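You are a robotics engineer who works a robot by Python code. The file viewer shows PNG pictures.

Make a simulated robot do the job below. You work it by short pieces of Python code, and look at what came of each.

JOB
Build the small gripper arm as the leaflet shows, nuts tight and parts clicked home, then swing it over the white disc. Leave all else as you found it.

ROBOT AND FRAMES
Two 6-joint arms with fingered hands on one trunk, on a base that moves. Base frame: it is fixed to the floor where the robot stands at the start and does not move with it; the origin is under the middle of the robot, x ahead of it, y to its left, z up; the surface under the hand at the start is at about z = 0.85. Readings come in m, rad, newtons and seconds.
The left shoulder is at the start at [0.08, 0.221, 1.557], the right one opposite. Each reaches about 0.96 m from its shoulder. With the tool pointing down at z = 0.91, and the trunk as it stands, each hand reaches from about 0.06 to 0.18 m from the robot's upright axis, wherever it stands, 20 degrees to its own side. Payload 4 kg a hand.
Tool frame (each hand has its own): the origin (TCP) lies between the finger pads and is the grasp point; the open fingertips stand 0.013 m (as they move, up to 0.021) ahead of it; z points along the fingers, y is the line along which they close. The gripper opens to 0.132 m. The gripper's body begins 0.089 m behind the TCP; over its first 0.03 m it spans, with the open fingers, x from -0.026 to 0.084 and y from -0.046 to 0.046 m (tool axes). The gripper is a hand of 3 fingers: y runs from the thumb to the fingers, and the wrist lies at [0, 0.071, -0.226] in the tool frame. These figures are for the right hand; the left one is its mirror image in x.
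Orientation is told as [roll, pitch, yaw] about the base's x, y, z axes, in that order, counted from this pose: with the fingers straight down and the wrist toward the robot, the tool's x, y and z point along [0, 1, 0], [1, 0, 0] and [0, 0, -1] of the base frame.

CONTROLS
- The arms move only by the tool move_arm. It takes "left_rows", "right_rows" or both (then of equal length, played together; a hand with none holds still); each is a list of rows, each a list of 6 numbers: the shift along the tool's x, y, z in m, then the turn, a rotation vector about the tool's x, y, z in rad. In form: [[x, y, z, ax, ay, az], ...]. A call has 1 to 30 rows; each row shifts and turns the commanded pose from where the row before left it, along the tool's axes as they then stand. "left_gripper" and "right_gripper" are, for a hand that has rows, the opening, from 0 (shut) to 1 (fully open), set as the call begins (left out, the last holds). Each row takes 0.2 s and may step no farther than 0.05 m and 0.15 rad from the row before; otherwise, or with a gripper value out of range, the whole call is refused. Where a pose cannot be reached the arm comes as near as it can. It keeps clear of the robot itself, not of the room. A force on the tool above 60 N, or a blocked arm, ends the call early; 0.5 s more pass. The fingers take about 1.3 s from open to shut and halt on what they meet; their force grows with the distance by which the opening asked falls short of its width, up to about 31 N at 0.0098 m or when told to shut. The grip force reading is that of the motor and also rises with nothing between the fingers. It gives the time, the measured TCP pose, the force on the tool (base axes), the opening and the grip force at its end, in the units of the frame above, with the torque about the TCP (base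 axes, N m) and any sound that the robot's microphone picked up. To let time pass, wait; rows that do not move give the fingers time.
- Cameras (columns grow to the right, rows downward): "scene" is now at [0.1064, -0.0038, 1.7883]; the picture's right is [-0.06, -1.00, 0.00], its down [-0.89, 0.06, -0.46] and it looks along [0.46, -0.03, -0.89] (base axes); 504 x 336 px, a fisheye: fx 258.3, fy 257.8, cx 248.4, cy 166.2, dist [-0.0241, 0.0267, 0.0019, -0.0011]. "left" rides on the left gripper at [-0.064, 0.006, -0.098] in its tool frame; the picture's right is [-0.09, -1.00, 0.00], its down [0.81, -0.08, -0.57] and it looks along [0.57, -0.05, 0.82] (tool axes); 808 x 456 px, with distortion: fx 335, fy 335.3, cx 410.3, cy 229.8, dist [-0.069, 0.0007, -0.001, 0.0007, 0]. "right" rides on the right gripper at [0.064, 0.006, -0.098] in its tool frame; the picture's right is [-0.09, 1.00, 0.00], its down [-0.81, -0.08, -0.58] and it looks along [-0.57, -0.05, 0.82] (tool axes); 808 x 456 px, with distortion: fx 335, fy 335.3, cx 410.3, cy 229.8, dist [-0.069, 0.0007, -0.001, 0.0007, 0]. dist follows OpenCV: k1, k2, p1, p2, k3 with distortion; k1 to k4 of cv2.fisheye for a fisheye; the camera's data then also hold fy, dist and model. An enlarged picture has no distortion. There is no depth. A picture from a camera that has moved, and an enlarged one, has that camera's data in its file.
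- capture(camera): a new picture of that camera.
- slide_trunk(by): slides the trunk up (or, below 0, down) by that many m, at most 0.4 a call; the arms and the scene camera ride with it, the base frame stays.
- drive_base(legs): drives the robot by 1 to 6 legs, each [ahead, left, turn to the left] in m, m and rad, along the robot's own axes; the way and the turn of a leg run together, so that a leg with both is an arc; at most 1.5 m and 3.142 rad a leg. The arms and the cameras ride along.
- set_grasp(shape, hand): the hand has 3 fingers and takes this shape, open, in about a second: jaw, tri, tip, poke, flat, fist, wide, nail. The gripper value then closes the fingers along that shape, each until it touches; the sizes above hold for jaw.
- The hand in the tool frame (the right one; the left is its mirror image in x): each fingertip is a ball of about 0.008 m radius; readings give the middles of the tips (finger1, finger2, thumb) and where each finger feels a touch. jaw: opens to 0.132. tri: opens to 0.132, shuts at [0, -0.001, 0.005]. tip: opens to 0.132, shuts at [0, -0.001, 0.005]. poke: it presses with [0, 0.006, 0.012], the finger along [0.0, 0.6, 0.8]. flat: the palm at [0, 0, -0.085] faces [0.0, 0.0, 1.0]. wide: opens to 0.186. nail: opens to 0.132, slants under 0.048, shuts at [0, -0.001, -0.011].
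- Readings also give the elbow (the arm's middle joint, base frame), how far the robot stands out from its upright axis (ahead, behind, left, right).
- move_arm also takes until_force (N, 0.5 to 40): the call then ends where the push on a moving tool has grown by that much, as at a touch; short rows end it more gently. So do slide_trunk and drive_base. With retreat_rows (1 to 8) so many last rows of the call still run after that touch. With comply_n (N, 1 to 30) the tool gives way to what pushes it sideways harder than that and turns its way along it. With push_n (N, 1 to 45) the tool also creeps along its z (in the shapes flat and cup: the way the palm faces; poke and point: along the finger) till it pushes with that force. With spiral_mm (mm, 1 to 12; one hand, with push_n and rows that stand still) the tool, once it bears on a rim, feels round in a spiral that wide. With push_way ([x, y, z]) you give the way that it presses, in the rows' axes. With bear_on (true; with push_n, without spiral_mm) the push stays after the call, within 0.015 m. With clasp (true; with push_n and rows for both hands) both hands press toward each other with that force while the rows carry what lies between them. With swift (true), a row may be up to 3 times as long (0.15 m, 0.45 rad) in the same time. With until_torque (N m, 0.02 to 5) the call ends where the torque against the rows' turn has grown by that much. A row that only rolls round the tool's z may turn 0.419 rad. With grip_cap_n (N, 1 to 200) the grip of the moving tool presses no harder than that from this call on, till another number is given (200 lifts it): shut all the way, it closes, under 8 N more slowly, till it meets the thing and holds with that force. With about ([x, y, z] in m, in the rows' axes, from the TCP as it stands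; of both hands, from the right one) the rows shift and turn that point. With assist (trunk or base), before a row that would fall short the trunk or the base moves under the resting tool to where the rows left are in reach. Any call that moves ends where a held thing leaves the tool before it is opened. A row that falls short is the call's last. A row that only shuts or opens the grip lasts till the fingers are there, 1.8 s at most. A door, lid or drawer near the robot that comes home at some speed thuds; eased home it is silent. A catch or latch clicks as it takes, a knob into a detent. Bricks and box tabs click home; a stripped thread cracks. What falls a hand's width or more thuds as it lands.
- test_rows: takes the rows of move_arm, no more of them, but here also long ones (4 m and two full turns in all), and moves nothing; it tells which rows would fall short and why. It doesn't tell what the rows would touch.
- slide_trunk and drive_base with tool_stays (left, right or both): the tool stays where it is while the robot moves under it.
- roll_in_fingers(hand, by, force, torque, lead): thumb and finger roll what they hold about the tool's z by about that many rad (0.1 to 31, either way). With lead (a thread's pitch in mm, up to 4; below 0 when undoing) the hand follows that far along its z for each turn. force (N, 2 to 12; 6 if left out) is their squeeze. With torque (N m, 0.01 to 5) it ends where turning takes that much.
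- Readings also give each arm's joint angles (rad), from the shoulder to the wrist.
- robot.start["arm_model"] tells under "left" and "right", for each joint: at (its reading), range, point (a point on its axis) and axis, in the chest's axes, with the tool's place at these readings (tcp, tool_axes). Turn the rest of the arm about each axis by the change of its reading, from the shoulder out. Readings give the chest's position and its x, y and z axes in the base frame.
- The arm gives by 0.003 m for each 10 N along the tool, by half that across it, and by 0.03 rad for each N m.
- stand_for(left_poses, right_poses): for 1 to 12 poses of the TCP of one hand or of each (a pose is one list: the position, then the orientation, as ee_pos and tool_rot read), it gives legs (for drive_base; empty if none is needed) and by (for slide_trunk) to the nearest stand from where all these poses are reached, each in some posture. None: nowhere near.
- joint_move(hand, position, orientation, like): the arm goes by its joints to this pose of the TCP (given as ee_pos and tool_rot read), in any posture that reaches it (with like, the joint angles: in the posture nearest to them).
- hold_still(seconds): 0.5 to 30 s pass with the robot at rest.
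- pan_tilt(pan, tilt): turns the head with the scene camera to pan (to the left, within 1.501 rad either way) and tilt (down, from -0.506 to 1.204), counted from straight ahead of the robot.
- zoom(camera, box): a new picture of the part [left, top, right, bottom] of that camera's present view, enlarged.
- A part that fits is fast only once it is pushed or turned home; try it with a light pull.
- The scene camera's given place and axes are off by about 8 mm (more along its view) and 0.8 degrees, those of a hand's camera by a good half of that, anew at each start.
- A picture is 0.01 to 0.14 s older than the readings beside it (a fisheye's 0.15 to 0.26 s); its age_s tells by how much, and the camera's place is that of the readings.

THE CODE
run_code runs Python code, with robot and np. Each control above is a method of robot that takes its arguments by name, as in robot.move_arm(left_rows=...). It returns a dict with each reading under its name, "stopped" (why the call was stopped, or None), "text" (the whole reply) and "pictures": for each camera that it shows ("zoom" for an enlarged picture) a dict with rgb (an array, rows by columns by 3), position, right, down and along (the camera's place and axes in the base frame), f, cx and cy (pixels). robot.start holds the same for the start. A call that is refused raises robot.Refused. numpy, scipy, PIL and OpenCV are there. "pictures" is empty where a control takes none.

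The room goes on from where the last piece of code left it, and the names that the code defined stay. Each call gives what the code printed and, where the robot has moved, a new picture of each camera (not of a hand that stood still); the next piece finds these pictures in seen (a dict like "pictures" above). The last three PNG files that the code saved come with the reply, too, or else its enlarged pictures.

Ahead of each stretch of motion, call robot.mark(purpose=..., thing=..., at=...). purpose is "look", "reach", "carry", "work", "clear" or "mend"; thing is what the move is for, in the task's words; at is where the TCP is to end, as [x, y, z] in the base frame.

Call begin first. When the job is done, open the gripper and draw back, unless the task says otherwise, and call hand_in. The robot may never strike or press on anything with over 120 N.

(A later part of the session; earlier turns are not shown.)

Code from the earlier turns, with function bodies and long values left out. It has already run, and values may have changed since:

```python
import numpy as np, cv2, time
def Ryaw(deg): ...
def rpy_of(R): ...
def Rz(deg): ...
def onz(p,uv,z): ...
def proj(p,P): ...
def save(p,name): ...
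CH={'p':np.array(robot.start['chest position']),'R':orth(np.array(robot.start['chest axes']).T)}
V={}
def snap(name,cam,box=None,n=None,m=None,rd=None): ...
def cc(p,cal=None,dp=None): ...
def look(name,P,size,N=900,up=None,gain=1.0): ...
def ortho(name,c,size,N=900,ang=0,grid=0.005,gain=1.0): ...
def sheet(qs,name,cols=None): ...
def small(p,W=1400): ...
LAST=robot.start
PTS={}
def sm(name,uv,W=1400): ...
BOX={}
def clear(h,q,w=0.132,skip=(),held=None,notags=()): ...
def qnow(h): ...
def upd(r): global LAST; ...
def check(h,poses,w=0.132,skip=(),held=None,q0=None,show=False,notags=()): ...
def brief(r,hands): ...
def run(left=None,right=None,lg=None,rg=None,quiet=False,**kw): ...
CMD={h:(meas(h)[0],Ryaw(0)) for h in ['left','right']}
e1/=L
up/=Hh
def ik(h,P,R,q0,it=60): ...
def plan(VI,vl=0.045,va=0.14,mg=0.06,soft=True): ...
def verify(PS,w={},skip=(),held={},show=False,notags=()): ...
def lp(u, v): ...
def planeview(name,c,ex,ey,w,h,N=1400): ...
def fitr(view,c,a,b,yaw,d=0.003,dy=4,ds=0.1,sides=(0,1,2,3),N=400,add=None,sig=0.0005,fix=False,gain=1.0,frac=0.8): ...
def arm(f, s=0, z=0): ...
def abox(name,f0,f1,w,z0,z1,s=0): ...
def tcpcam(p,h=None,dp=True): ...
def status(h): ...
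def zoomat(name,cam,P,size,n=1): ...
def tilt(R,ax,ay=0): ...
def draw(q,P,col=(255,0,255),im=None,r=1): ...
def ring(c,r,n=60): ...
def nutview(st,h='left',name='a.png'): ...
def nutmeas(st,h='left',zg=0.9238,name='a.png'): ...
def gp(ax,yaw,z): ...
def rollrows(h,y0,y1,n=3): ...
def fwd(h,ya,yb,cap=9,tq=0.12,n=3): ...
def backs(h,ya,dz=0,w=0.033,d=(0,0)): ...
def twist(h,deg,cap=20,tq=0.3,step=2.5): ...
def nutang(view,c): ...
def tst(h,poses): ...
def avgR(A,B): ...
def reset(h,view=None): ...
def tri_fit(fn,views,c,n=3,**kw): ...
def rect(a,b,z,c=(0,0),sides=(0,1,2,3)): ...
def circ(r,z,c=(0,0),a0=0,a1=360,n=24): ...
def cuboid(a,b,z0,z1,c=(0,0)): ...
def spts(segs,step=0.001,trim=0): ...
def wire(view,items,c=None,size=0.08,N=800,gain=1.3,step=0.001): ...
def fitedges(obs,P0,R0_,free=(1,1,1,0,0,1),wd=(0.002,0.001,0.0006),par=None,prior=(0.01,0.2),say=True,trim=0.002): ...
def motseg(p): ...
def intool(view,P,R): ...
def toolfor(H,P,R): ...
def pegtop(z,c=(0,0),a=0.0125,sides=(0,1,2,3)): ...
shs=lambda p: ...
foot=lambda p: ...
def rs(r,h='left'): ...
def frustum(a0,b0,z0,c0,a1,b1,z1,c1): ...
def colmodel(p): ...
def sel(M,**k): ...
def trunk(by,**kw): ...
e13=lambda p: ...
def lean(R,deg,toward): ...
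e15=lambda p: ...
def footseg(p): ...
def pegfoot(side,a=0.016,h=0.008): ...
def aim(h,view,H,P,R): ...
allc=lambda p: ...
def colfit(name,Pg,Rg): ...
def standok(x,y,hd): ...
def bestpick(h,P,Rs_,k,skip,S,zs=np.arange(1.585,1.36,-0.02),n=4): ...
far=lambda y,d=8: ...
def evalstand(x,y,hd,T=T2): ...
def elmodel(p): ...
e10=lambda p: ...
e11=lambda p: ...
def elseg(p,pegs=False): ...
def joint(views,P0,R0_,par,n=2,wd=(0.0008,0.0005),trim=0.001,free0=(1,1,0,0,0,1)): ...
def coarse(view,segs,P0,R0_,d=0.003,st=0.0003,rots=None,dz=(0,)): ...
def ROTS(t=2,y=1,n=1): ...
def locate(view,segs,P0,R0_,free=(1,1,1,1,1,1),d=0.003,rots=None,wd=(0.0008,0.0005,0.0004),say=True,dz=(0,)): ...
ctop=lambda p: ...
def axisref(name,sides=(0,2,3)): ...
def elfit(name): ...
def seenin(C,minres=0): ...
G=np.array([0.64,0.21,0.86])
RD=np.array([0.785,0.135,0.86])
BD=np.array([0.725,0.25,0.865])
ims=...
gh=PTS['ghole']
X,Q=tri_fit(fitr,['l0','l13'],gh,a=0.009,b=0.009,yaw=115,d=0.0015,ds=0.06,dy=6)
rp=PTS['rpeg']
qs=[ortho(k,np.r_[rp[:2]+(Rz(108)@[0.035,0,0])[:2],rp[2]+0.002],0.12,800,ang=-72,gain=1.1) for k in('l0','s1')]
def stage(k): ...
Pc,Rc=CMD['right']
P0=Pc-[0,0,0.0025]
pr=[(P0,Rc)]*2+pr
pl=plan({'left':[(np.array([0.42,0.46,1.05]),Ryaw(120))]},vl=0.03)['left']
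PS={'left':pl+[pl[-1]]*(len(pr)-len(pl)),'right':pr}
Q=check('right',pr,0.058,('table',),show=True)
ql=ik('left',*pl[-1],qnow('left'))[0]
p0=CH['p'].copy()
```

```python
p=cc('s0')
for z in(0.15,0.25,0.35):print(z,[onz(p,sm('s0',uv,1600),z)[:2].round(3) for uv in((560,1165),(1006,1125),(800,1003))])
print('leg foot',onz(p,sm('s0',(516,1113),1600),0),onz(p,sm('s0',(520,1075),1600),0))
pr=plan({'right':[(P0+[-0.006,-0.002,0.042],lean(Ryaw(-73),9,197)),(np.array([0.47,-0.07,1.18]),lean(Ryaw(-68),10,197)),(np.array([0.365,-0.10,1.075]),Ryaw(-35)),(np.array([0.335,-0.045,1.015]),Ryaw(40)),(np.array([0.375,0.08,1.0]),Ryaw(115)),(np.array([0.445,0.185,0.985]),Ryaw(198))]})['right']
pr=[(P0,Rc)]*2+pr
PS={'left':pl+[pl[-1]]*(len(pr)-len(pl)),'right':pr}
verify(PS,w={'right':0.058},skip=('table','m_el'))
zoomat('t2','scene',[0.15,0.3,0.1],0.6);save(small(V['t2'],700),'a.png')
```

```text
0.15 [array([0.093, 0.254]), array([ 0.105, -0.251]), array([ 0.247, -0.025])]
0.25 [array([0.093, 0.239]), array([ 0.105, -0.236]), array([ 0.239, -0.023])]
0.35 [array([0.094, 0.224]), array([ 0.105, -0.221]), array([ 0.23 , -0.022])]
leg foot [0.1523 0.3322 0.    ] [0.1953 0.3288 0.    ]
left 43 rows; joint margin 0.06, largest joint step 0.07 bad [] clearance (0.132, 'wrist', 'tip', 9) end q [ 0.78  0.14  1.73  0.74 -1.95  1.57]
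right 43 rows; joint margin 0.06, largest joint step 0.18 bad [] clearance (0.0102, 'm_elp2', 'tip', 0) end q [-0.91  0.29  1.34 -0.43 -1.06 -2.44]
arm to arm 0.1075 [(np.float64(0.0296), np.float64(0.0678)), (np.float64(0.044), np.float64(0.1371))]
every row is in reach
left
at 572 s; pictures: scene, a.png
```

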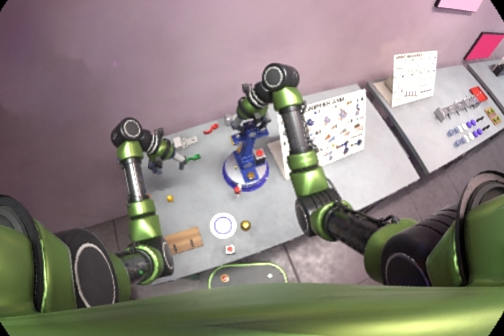

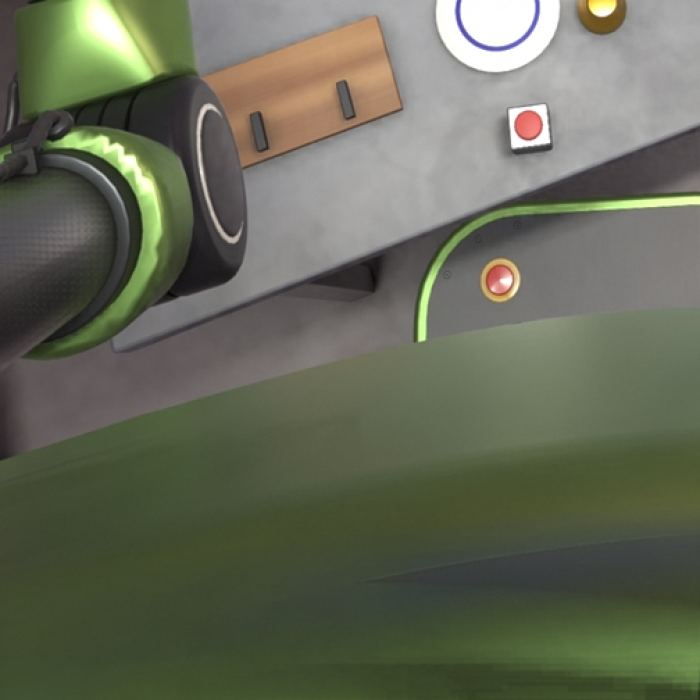

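```python
robot.mark(purpose='reach',thing='green jaw',at=[0.642,0.198,0.866])
r=run(**PS,rg=0.058/0.132)
snap('s6','scene',box=[170,95,330,250],n=2,m=2);save(small(V['s6'],900),'b.png')
def drive(ahead,left=0,turn=0,**kw):
    x0=np.array(LAST['robot x, y, heading']);r=robot.drive_base(legs=[[ahead,left,turn]],**kw);upd(r);x1=np.array(r['robot x, y, heading']);print('base',x0,'->',x1,'stands out',r['stands out'],r.get('heard'))
    Rd=Rz(np.degrees(x1[2]-x0[2]))
    for h in CMD:
        if kw.get('tool_stays') not in(h,'both'):CMD[h]=(Rd@(CMD[h][0]-np.r_[x0[:2],0])+np.r_[x1[:2],0],Rd@CMD[h][1])
    brief(r,['left','right']);return r
if not r['stopped']:
    r=drive(0.19);print(r['chest position'],r['chest axes'])
    status('right');status('left')
    snap('r16','right',box=[100,0,720,300],n=3,m=2);save(small(V['r16'],1400),'a.png')
```

```text
t=577.2 stopped: None {"left joints allow a turn about the tool's z of": [0.0, -1.396], "right joints allow a turn about the tool's z of": [3.142, -2.618]}
  left [0.4255 0.4613 1.0488] [ -0.46   0.06 120.03] err mm [ 3.6  0.2 -1.2] F [-0.1, -0.1, 0.1] M [-0.01, -0.04, -0.04] w 0.0612 grip 0.0 q [ 0.77  0.14  1.73  0.74 -1.95  1.57] chest z 1.5788
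  right [0.4332 0.0297 1.0082] [ -6.7  -28.71  50.65] err mm [-2.3 -0.6 -0.8] F [0.7, 0.5, -0.4] M [0.0, 0.03, 0.0] w 0.0574 grip 0.2 q [-0.65  0.    1.79 -0.14 -1.96 -0.21] chest z 1.5788
t=581.7 stopped: None {"left joints allow a turn about the tool's z of": [0.0, -1.396], "right joints allow a turn about the tool's z of": [5.585, -0.349]}
  left [0.4254 0.4612 1.0488] [ -0.46   0.06 120.03] err mm [ 3.5  0.1 -1.2] F [0.0, 0.3, -0.4] M [0.0, -0.02, 0.01] w 0.0612 grip 0.0 q [ 0.77  0.14  1.73  0.74 -1.95  1.57] chest z 1.5777
  right [0.4436 0.1841 0.9843] [   0.46   -0.34 -162.32] err mm [-1.4 -0.9 -0.7] F [-0.2, 1.2, 0.1] M [0.03, 0.03, -0.04] w 0.0573 grip 0.0 q [-0.91  0.28  1.35 -0.43 -1.08 -2.44] chest z 1.5777
base [-0.0059 -0.002  -0.002 ] -> [ 0.1912  0.0002 -0.004 ] stands out [0.52, 0.29, 0.588, 0.319] None
t=583.3 stopped: None {}
  left [0.619  0.4611 1.0475] [ -0.17  -0.06 120.09] err mm [-1.  -1.4 -2.5] F [0.0, 0.4, -1.0] M [-0.01, 0.01, -0.02] w 0.0612 grip 0.0 q [ 0.78  0.13  1.74  0.74 -1.95  1.57] chest z 1.578
  right [0.6402 0.1848 0.9831] [   0.4    -0.4  -162.15] err mm [-2.3 -1.5 -1.9] F [1.1, 0.2, -0.8] M [0.01, -0.02, 0.01] w 0.0573 grip 0.1 q [-0.92  0.28  1.36 -0.44 -1.08 -2.44] chest z 1.578
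[0.2019, 0.002, 1.578] [[1.0, 0.0016, -0.007], [-0.0016, 1.0, -0.0015], [0.007, 0.0015, 1.0]]
right cam tcp [0.6398 0.185  0.9826] [   0.43   -0.43 -162.23] | read [0.6402 0.1848 0.9831] [   0.4    -0.4  -162.15] | cmd [0.6425 0.1863 0.985 ] [   0.      0.   -162.11] | cam-cmd [-2.7 -1.3 -2.4] read-cmd [-2.3 -1.5 -1.9]
left cam tcp [0.6196 0.4609 1.0482] [ -0.28   0.14 120.1 ] | read [0.619  0.4611 1.0475] [ -0.17  -0.06 120.09] | cmd [0.62   0.4625 1.05  ] [ -0.45   0.   120.27] | cam-cmd [-0.4 -1.5 -1.8] read-cmd [-1.  -1.4 -2.5]
at 583 s; pictures: scene, right, left, b.png, a.png
```

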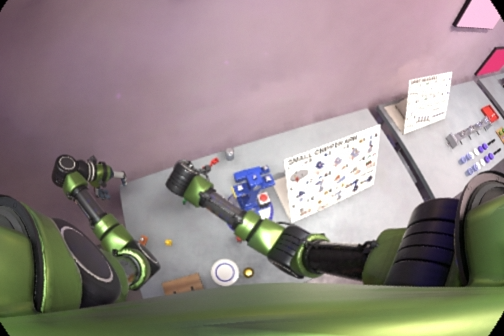

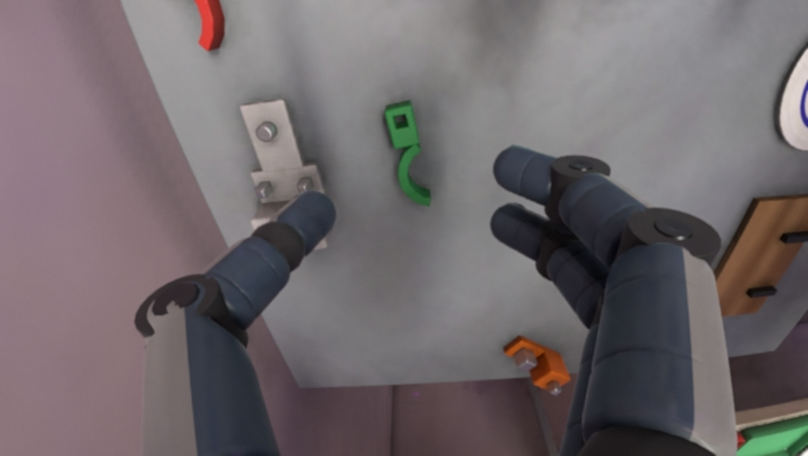

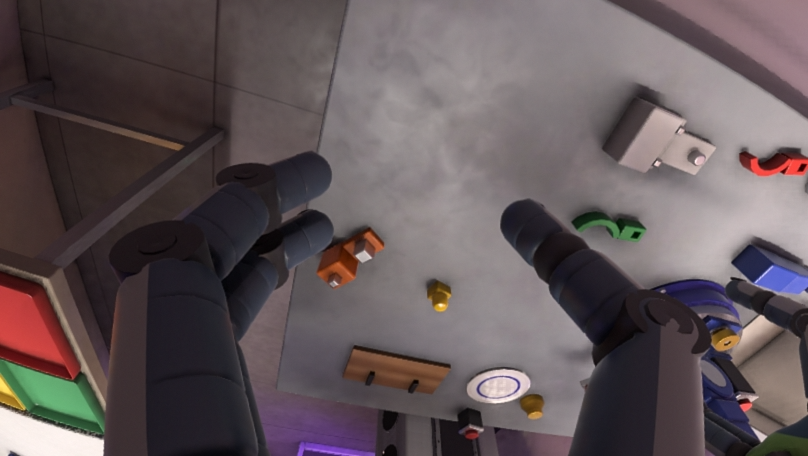

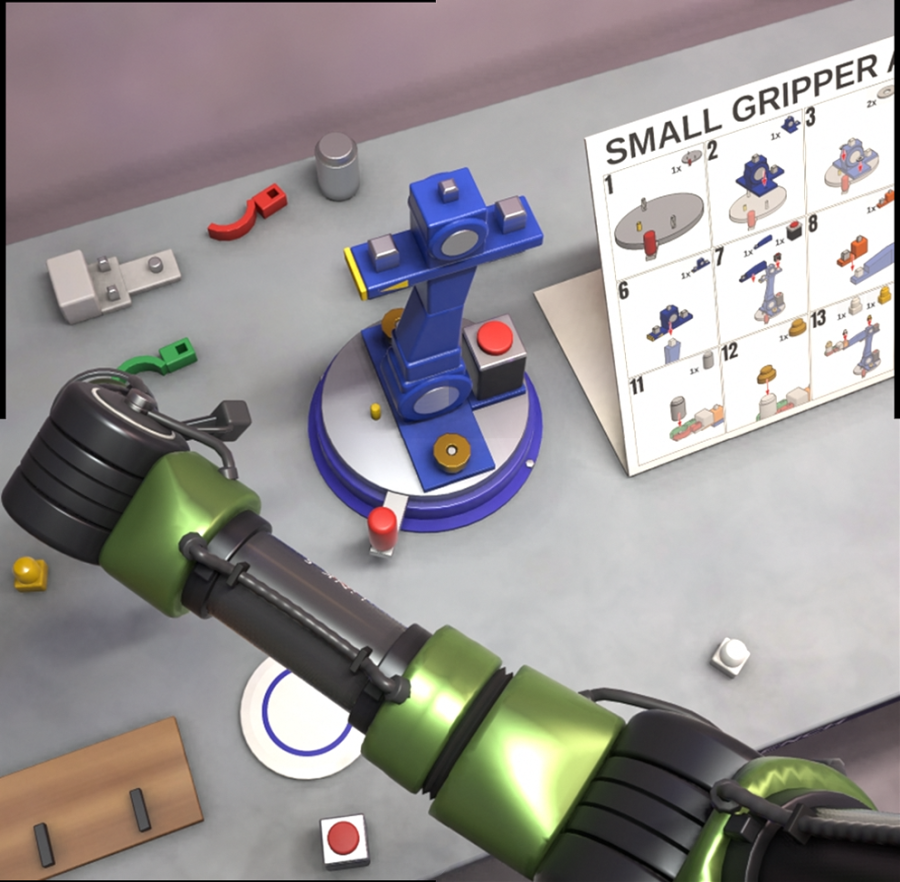

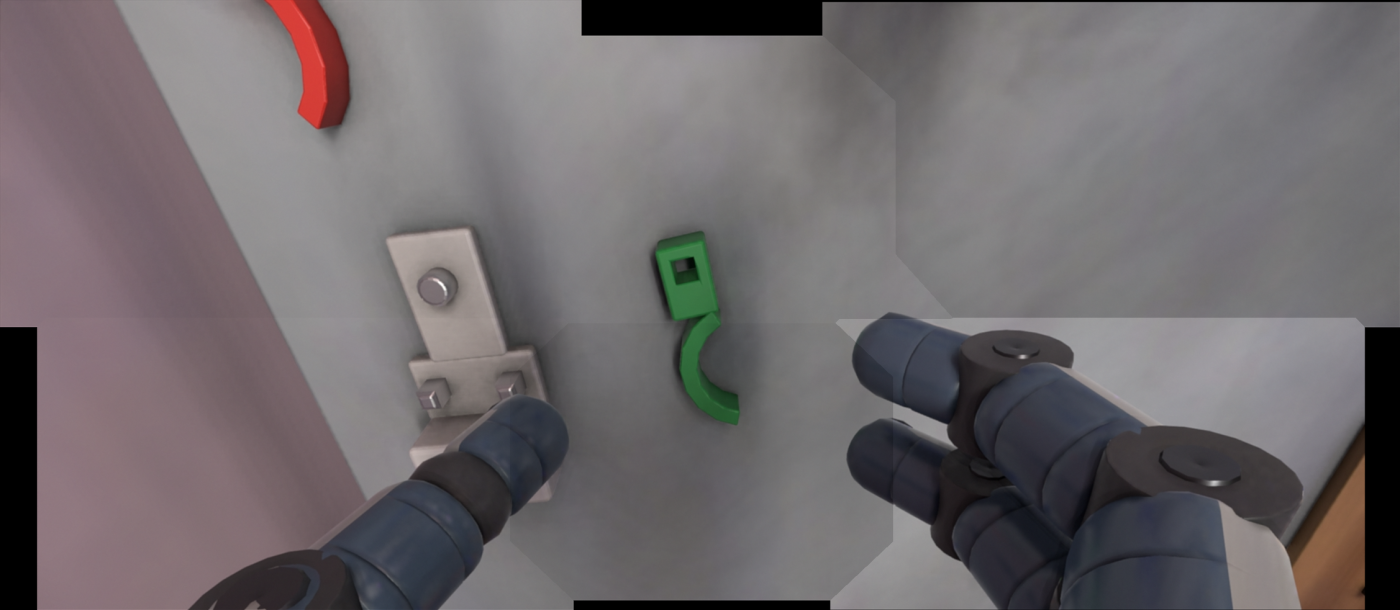

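```python
def jawseg(sg=1,hole=True,block=(0,1,2,3),outer=range(7),inner=range(7),ends=(1,)):
    """top face of a jaw about the middle of its hole; sg 1 green, -1 red"""
    t=np.radians(np.arange(-160,-19,20));O=np.c_[0.042+0.0265*np.cos(t),sg*(0.0155+0.0265*np.sin(t)),0*t];I=np.c_[0.042+0.0203*np.cos(t),sg*(0.0155+0.0203*np.sin(t)),0*t]
    return (rect(0.0086,0.0086,0) if hole else [])+rect(0.026,0.0172,-0.0003,(0.0045,0),sides=block)+[(O[i],O[i+1]) for i in outer]+[(I[i],I[i+1]) for i in inner]+[(O[-e],I[-e]) for e in ends]
js=jawseg(block=(0,1),outer=range(3,7),inner=range(0,4))
Pj,Rj=locate('r16',js,[0.6462,0.1899,0.8652],Rz(114.75),free=(1,1,0,0,0,1),d=0.006,rots=ROTS(0,1))
save(wire('r16',[(jawseg(),Pj,Rj)],size=0.09,N=800),'a.png')
reset('right','r16');yj=np.degrees(np.arctan2(Rj[1,0],Rj[0,0]));Rg=lean(Ryaw(yj+90),3,yj-90)
Pg=Pj+Rj@[0.0085,-0.0003,0];Pg[2]=0.8652
pr=plan({'right':[(Pg+[0,0,0.06],Rg),(Pg+[0,0,0.022],Rg)]},vl=0.025)['right'];pr+=[pr[-1]]
verify({'right':pr+[(Pg,Rg)]},w={'right':0.034},skip=('table',));check('right',[(Pg+[0,0,0.06],Rg),(Pg+[0,0,0.03],Rg),(Pg,Rg)],0.034,('table','body'),show=True);
```

```text
fit [0.6462 0.1894 0.8652] rpy [  0.     0.   114.43] par [] rms mm 0.09
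right 8 rows; joint margin 0.48, largest joint step 0.14 bad [] clearance (0.0093, 'body', 'finger', 7) end q [-0.89  0.46  0.73 -0.47 -0.65 -2.37]
arm to arm 0.1436 [(np.float64(0.0231), np.float64(0.0552))]
every row is in reach

0 [0.643  0.1973 0.9252] [   0.   -3. -156.] [-0.89  0.37  1.06 -0.37 -0.87 -2.51] True 0.49 (0.0492, 'm_el', 'fore')
1 [0.643  0.1973 0.8952] [   0.   -3. -156.] [-0.89  0.4   0.92 -0.41 -0.77 -2.46] True 0.54 (0.045, 'm_el', 'fore')
2 [0.643  0.1973 0.8652] [   0.   -3. -156.] [-0.89  0.46  0.73 -0.47 -0.65 -2.37] True 0.63 (0.0386, 'm_elp', 'fore')
right 3 rows; joint margin 0.49, largest joint step 0.30 bad [] clearance (0.0386, 'm_elp', 'fore', 2) end q [-0.89  0.46  0.73 -0.47 -0.65 -2.37]
at 583 s; pictures: scene, a.png
```

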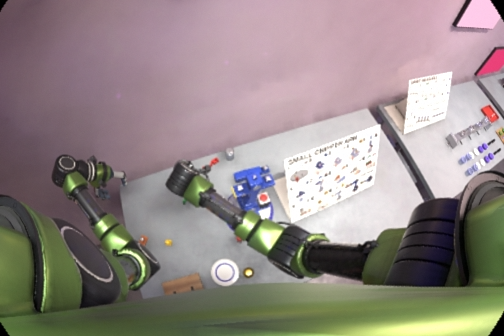

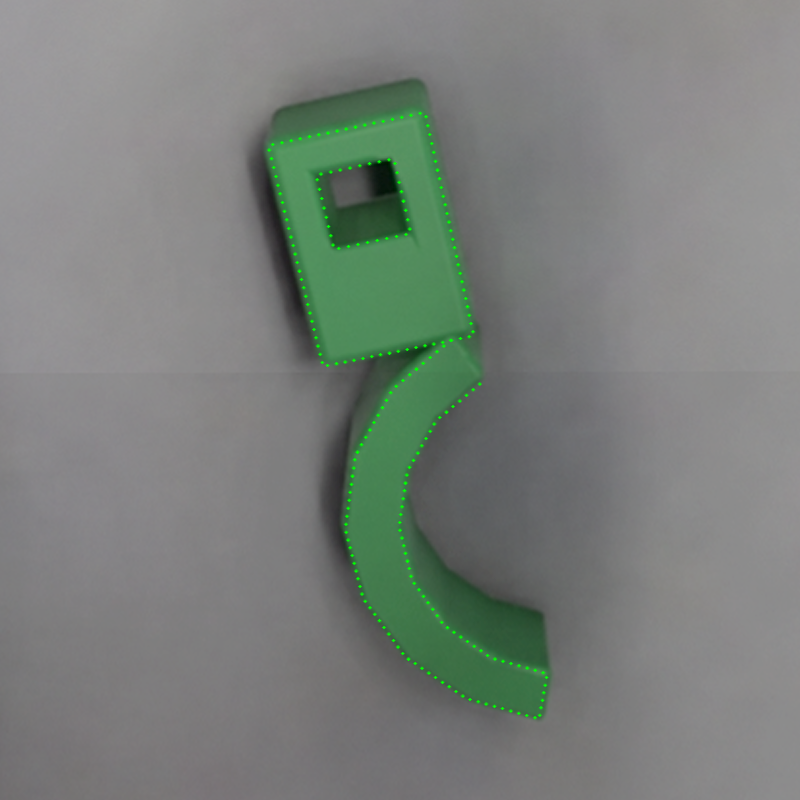

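```python
r=run(right=pr,rg=0.032/0.132);status('right')
snap('r17','right',box=[300,100,540,330],n=1,m=2)
Pj,Rj=locate('r17',js,Pj,Rj,free=(1,1,1,0,0,1),d=0.003,rots=ROTS(0,1),dz=(-0.001,0,0.001))
H=intool('r17',Pj,Rj);print('grip point in tool',H[0]+H[1]@[0.0085,0,0])
save(wire('r17',[(jawseg(),Pj,Rj)],size=0.09,N=800),'a.png')
zoomat('t2','scene',arm(0.04,0.03,1.13),0.3);save(small(V['t2'],800),'b.png')
```

```text
t=585.0 stopped: None {"right joints allow a turn about the tool's z of": [0.873, -0.349]}
  right [0.6418 0.1976 0.8911] [   0.06   -2.58 -155.84] err mm [-1.2  0.3  3.9] F [-0.6, 0.3, 0.8] M [0.05, -0.01, -0.01] w 0.033 grip 0.2 q [-0.9   0.4   0.9  -0.42 -0.75 -2.43] chest z 1.5782
right cam tcp [0.6408 0.1972 0.8897] [   0.14   -2.59 -155.79] | read [0.6418 0.1976 0.8911] [   0.06   -2.58 -155.84] | cmd [0.643  0.1973 0.8872] [   0.     -3.   -155.57] | cam-cmd [-2.2 -0.1  2.5] read-cmd [-1.2  0.3  3.9]
fit [0.6463 0.1887 0.8663] rpy [  0.     0.   114.62] par [] rms mm 0.07
grip point in tool [ 0.0014 -0.0026  0.0233]
at 585 s; pictures: scene, right, left, a.png, b.png
```

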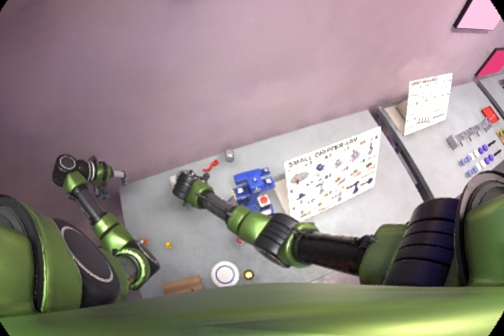

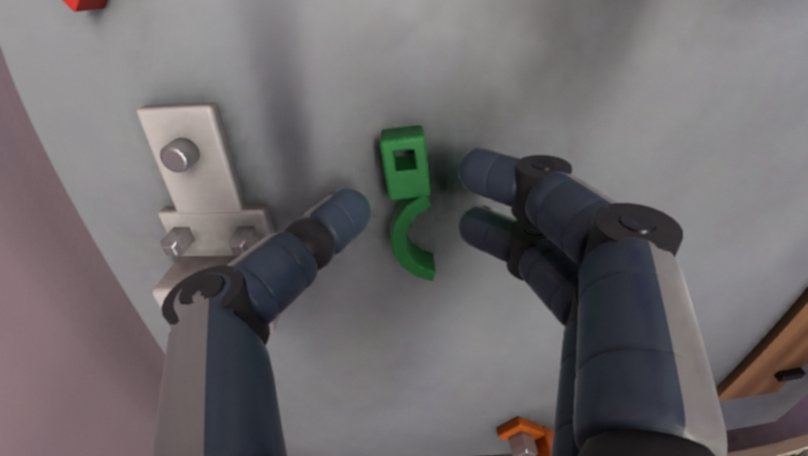

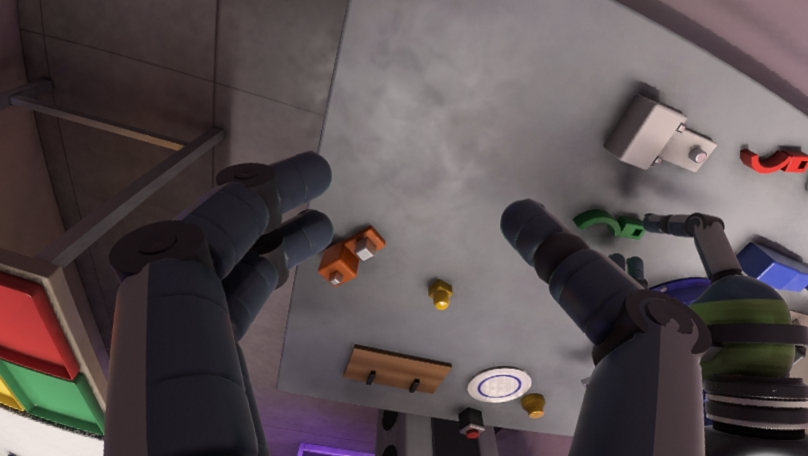

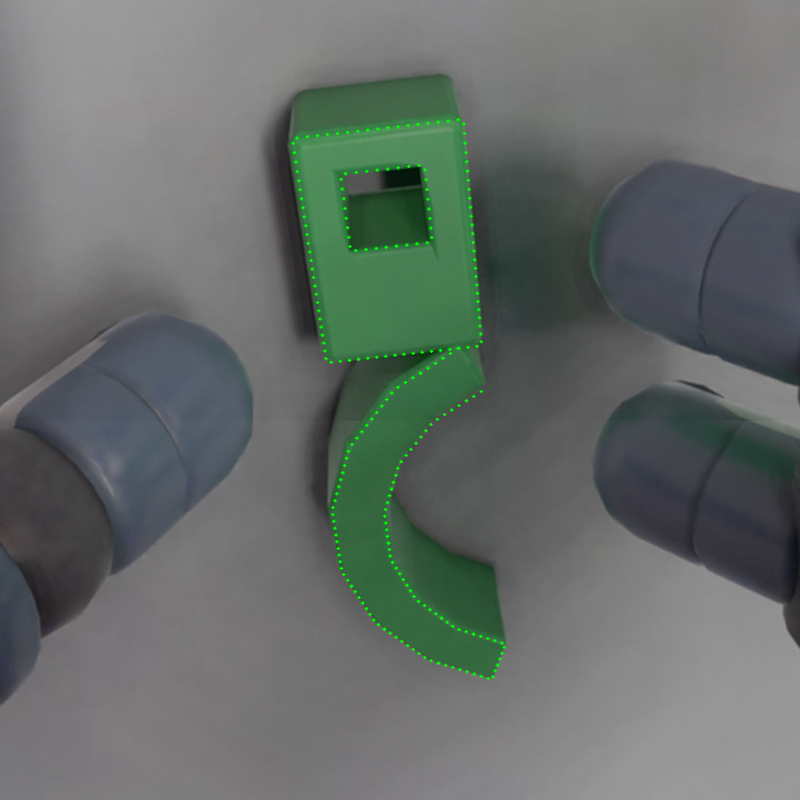

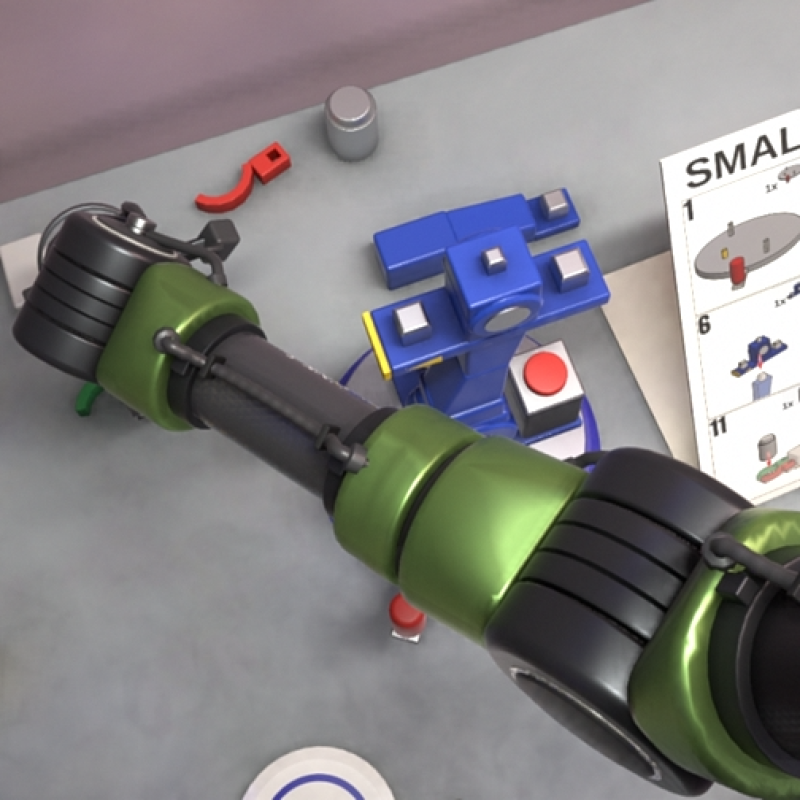

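```python
Rw=lean(Ryaw(114.6+90),3,24.6);Pw=Pj+Rj@[0.0085,-0.0003,0]
def goto(h,view,Pw,Rw):
    """commanded pose that brings the TCP to Pw,Rw as seen in `view`"""
    Pt,Rt=tcpcam(view);Pc,Rc=CMD[h];return Pc+(Pw-Pt),Rw@Rt.T@Rc
Pg,Rg=goto('right','r17',Pw,Rw)
ps=[(Pg+[0,0,d],Rg) for d in(0.018,0.012,0.007,0.003,0.001,0,0)]
r=run(right=ps,until_force=3,quiet=True);rs(r,'right')
if not r['stopped']:
    zoomat('t1','right',Pj+Rj@[0.02,0,0],0.08)
    Pj,Rj=locate('t1',jawseg(block=(0,1,3),outer=range(3,7),inner=range(1,4)),Pj,Rj,free=(1,1,1,0,0,1),d=0.003,dz=(-0.001,0,0.001));H=intool('t1',Pj,Rj);print('grip point in tool',H[0]+H[1]@[0.0085,0,0])
    save(wire('t1',[(jawseg(),Pj,Rj)],size=0.09,N=800),'a.png')
```

```text
t 586.8 z [0.6425, 0.1961, 0.866] F [0.4, -0.5, 0.3] mean None M [0.02, -0.02, 0.0] heard None 
fit [0.647  0.1895 0.8647] rpy [  0.     0.   114.92] par [] rms mm 0.08
grip point in tool [-0.0002 -0.0001 -0.0008]
at 587 s; pictures: scene, right, a.png
```

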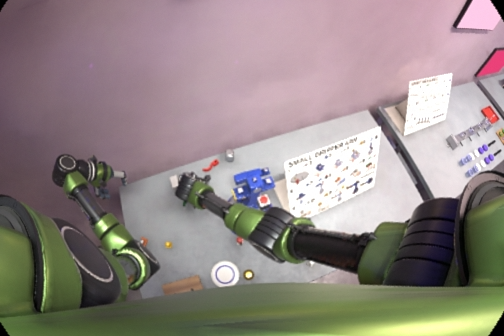

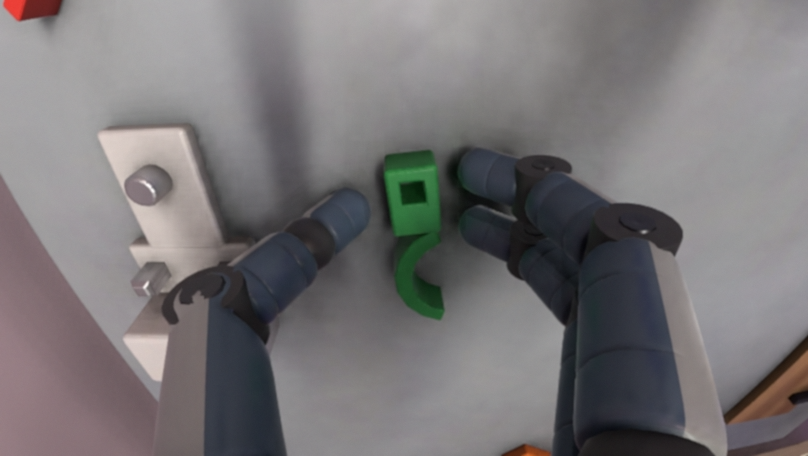

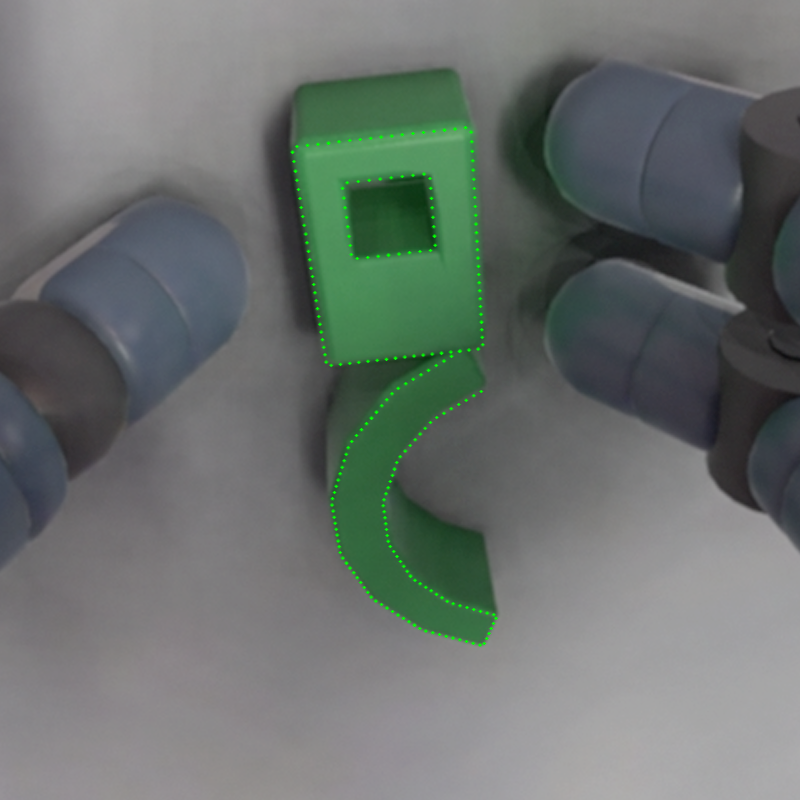

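```python
_,_,hj=fitedges([('t1',lambda p:[((-0.0085,-0.007,-p[0]+0.0004),(-0.0085,0.007,-p[0]+0.0004))])],Pj,Rj,free=(0,0,0,0,0,0),par=[0.0145],wd=(0.001,0.0005),trim=0.001)
Pg,Rg=CMD['right'];Pg=Pg+[0,0,0.0004]
r=run(right=[(Pg,Rg)]*4,rg=0.0);print(r['right_fingertips'])
def jawheld(sg=1): return jawseg(sg,block=(0,1,3),outer=range(3,7),inner=range(1,4))+[((-0.0085,-0.007,-hj[0]+0.0004),(-0.0085,0.007,-hj[0]+0.0004))]
zoomat('r18','right',Pj+Rj@[0.02,0,0],0.08)
P_,R_=locate('r18',jawheld(),Pj,Rj,d=0.003,rots=ROTS(3,2),dz=(-0.001,0,0.001));HG=intool('r18',P_,R_);print(HG[0])
save(wire('r18',[(jawheld(),P_,R_)],size=0.09,N=800),'a.png')
```

```text
fit [0.647  0.1895 0.8647] rpy [  0.     0.   114.92] par [15.89] rms mm 0.01
t=588.7 stopped: None {'left_mean force': [0.05, 0.19, -0.09], 'right_mean force': [0.18, 0.1, 0.29], 'right_touch': [[0.0114, 0.0096, 0.0051], [-0.013, 0.0087, 0.0037], [0.0001, -0.0097, 0.0037]], "right joints allow a turn about the tool's z of": [0.524, -0.175]}
  right [0.6421 0.1962 0.8655] [  -0.06   -3.09 -155.27] err mm [-3.2 -0.5  1.3] F [0.2, -0.9, 0.5] M [0.03, -0.01, -0.03] w 0.0159 grip 30.9 q [-0.89  0.45  0.74 -0.46 -0.65 -2.39] chest z 1.5781
[[0.0118, 0.0138, 0.0056], [-0.0118, 0.0135, 0.0047], [-0.0002, -0.0134, 0.0021]]
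fit [0.6467 0.189  0.8662] rpy [ -2.71   0.35 116.53] par [] rms mm 0.04
[ 0.0088  0.     -0.0028]
at 589 s; pictures: scene, right, a.png
```

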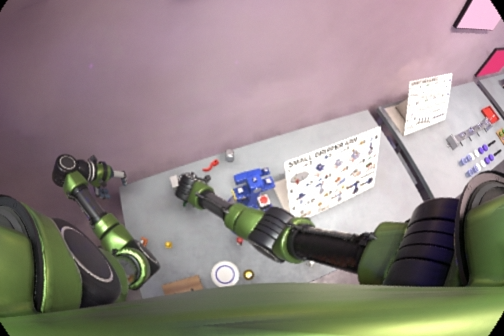

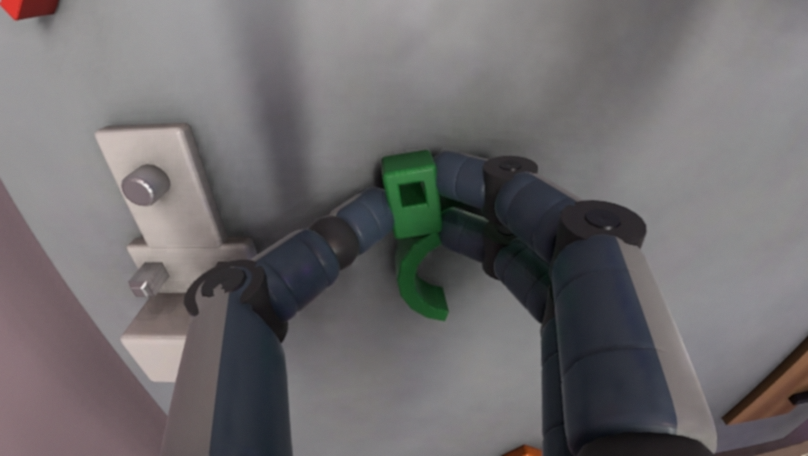

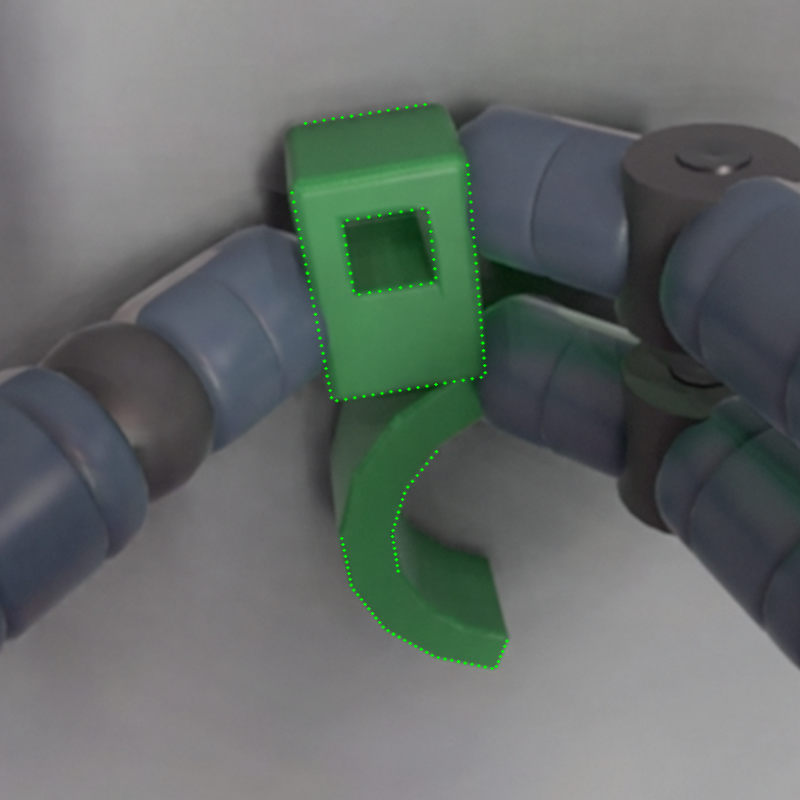

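```python
C=np.array([0.73,-0.035,0.868]);print(seenin(C))
ks=['l12','l8','s5']
sheet([look(k,C,0.19,650,up=[0,0,1],gain=1.4) for k in ks],'a.png',3)
sheet([ortho('l12',np.r_[C[:2],0.888],0.18,900,ang=-72,grid=0.01,gain=1.3),ortho('l8',np.r_[C[:2],0.888],0.18,900,ang=-72,grid=0.01,gain=1.3)],'b.png')
```

```text
[(0.181, 'r0'), (0.268, 'l12'), (0.276, 'l8'), (0.388, 'r2'), (0.404, 'r1'), (0.422, 'l9'), (0.602, 's2'), (0.603, 's1'), (0.639, 's3'), (0.659, 's0'), (0.796, 's4'), (0.797, 's5'), (0.801, 's6'), (1.155, 't2')]
at 589 s; pictures: a.png, b.png
```

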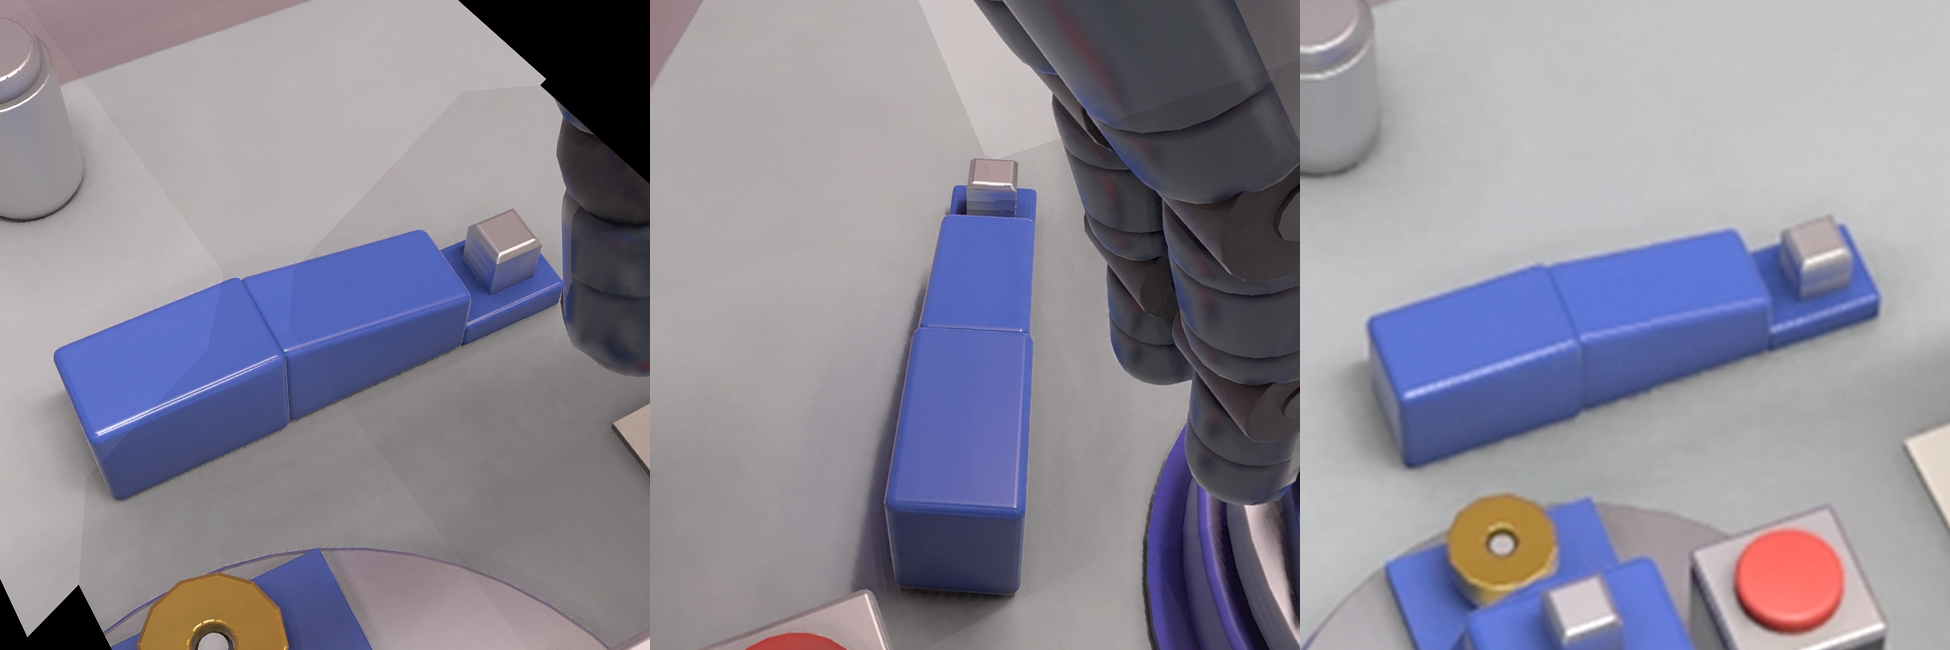

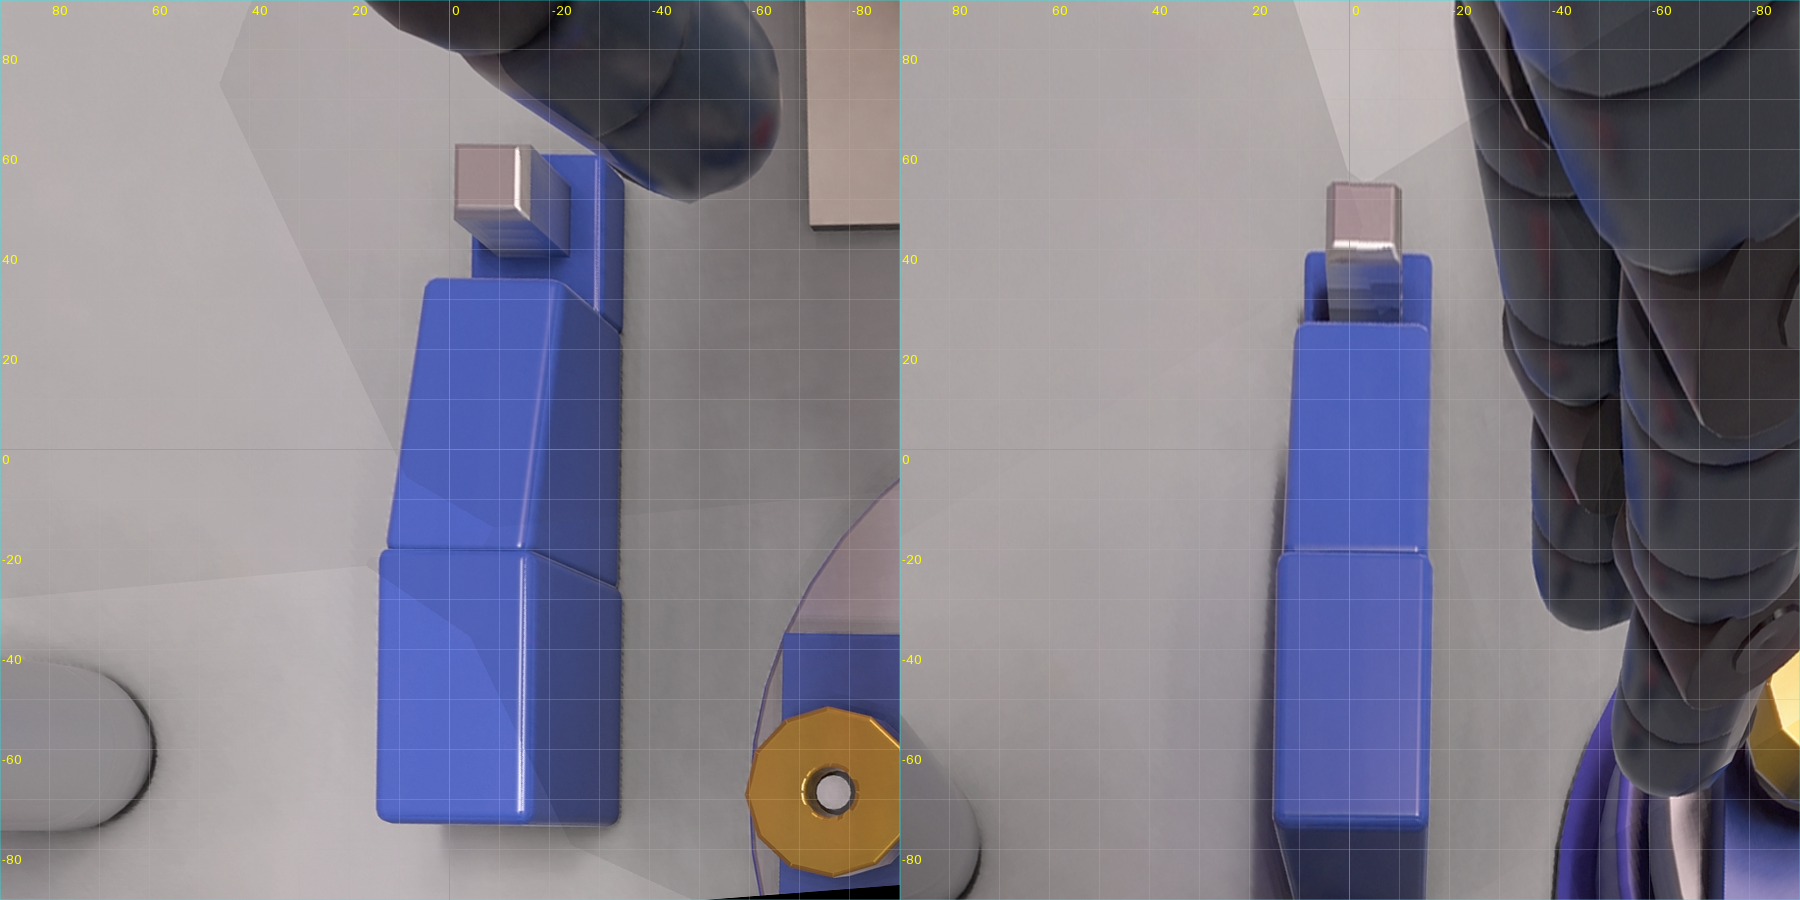

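```python
for nm,(u,v) in dict(s7=(0.125,0.135),s13=(0.205,0.05),fin=(0.285,0.05),top=(0.365,0.05),s8=(0.205,0.135),s9=(0.285,0.135)).items():print(nm,seenin(lp(u,v))[:5])
A=planeview('r1',lp(0.125,0.135),e1,up,0.10,0.10,900);B=planeview('r1',lp(0.205,0.05),e1,up,0.10,0.10,900)
sheet([A,B],'a.png')
save(small(V['r2'],1500),'b.png')
```

```text
s7 [(0.168, 'r2'), (0.187, 'r1'), (0.545, 's2'), (0.546, 's1'), (0.579, 's3')]
s13 [(0.146, 'r2'), (0.199, 'r1'), (0.293, 'r0'), (0.548, 'l8'), (0.588, 's1')]
fin [(0.351, 'r0'), (0.609, 's1'), (0.621, 'l8'), (0.665, 's0'), (0.971, 't3')]
top [(0.631, 's1'), (0.69, 's0'), (0.697, 'l8'), (1.006, 't3')]
s8 [(0.174, 'r1'), (0.512, 'l8'), (0.565, 's1'), (0.617, 's0'), (0.745, 's4')]
s9 [(0.586, 's1'), (0.59, 'l8'), (0.641, 's0'), (0.935, 't3')]
at 589 s; pictures: a.png, b.png
```

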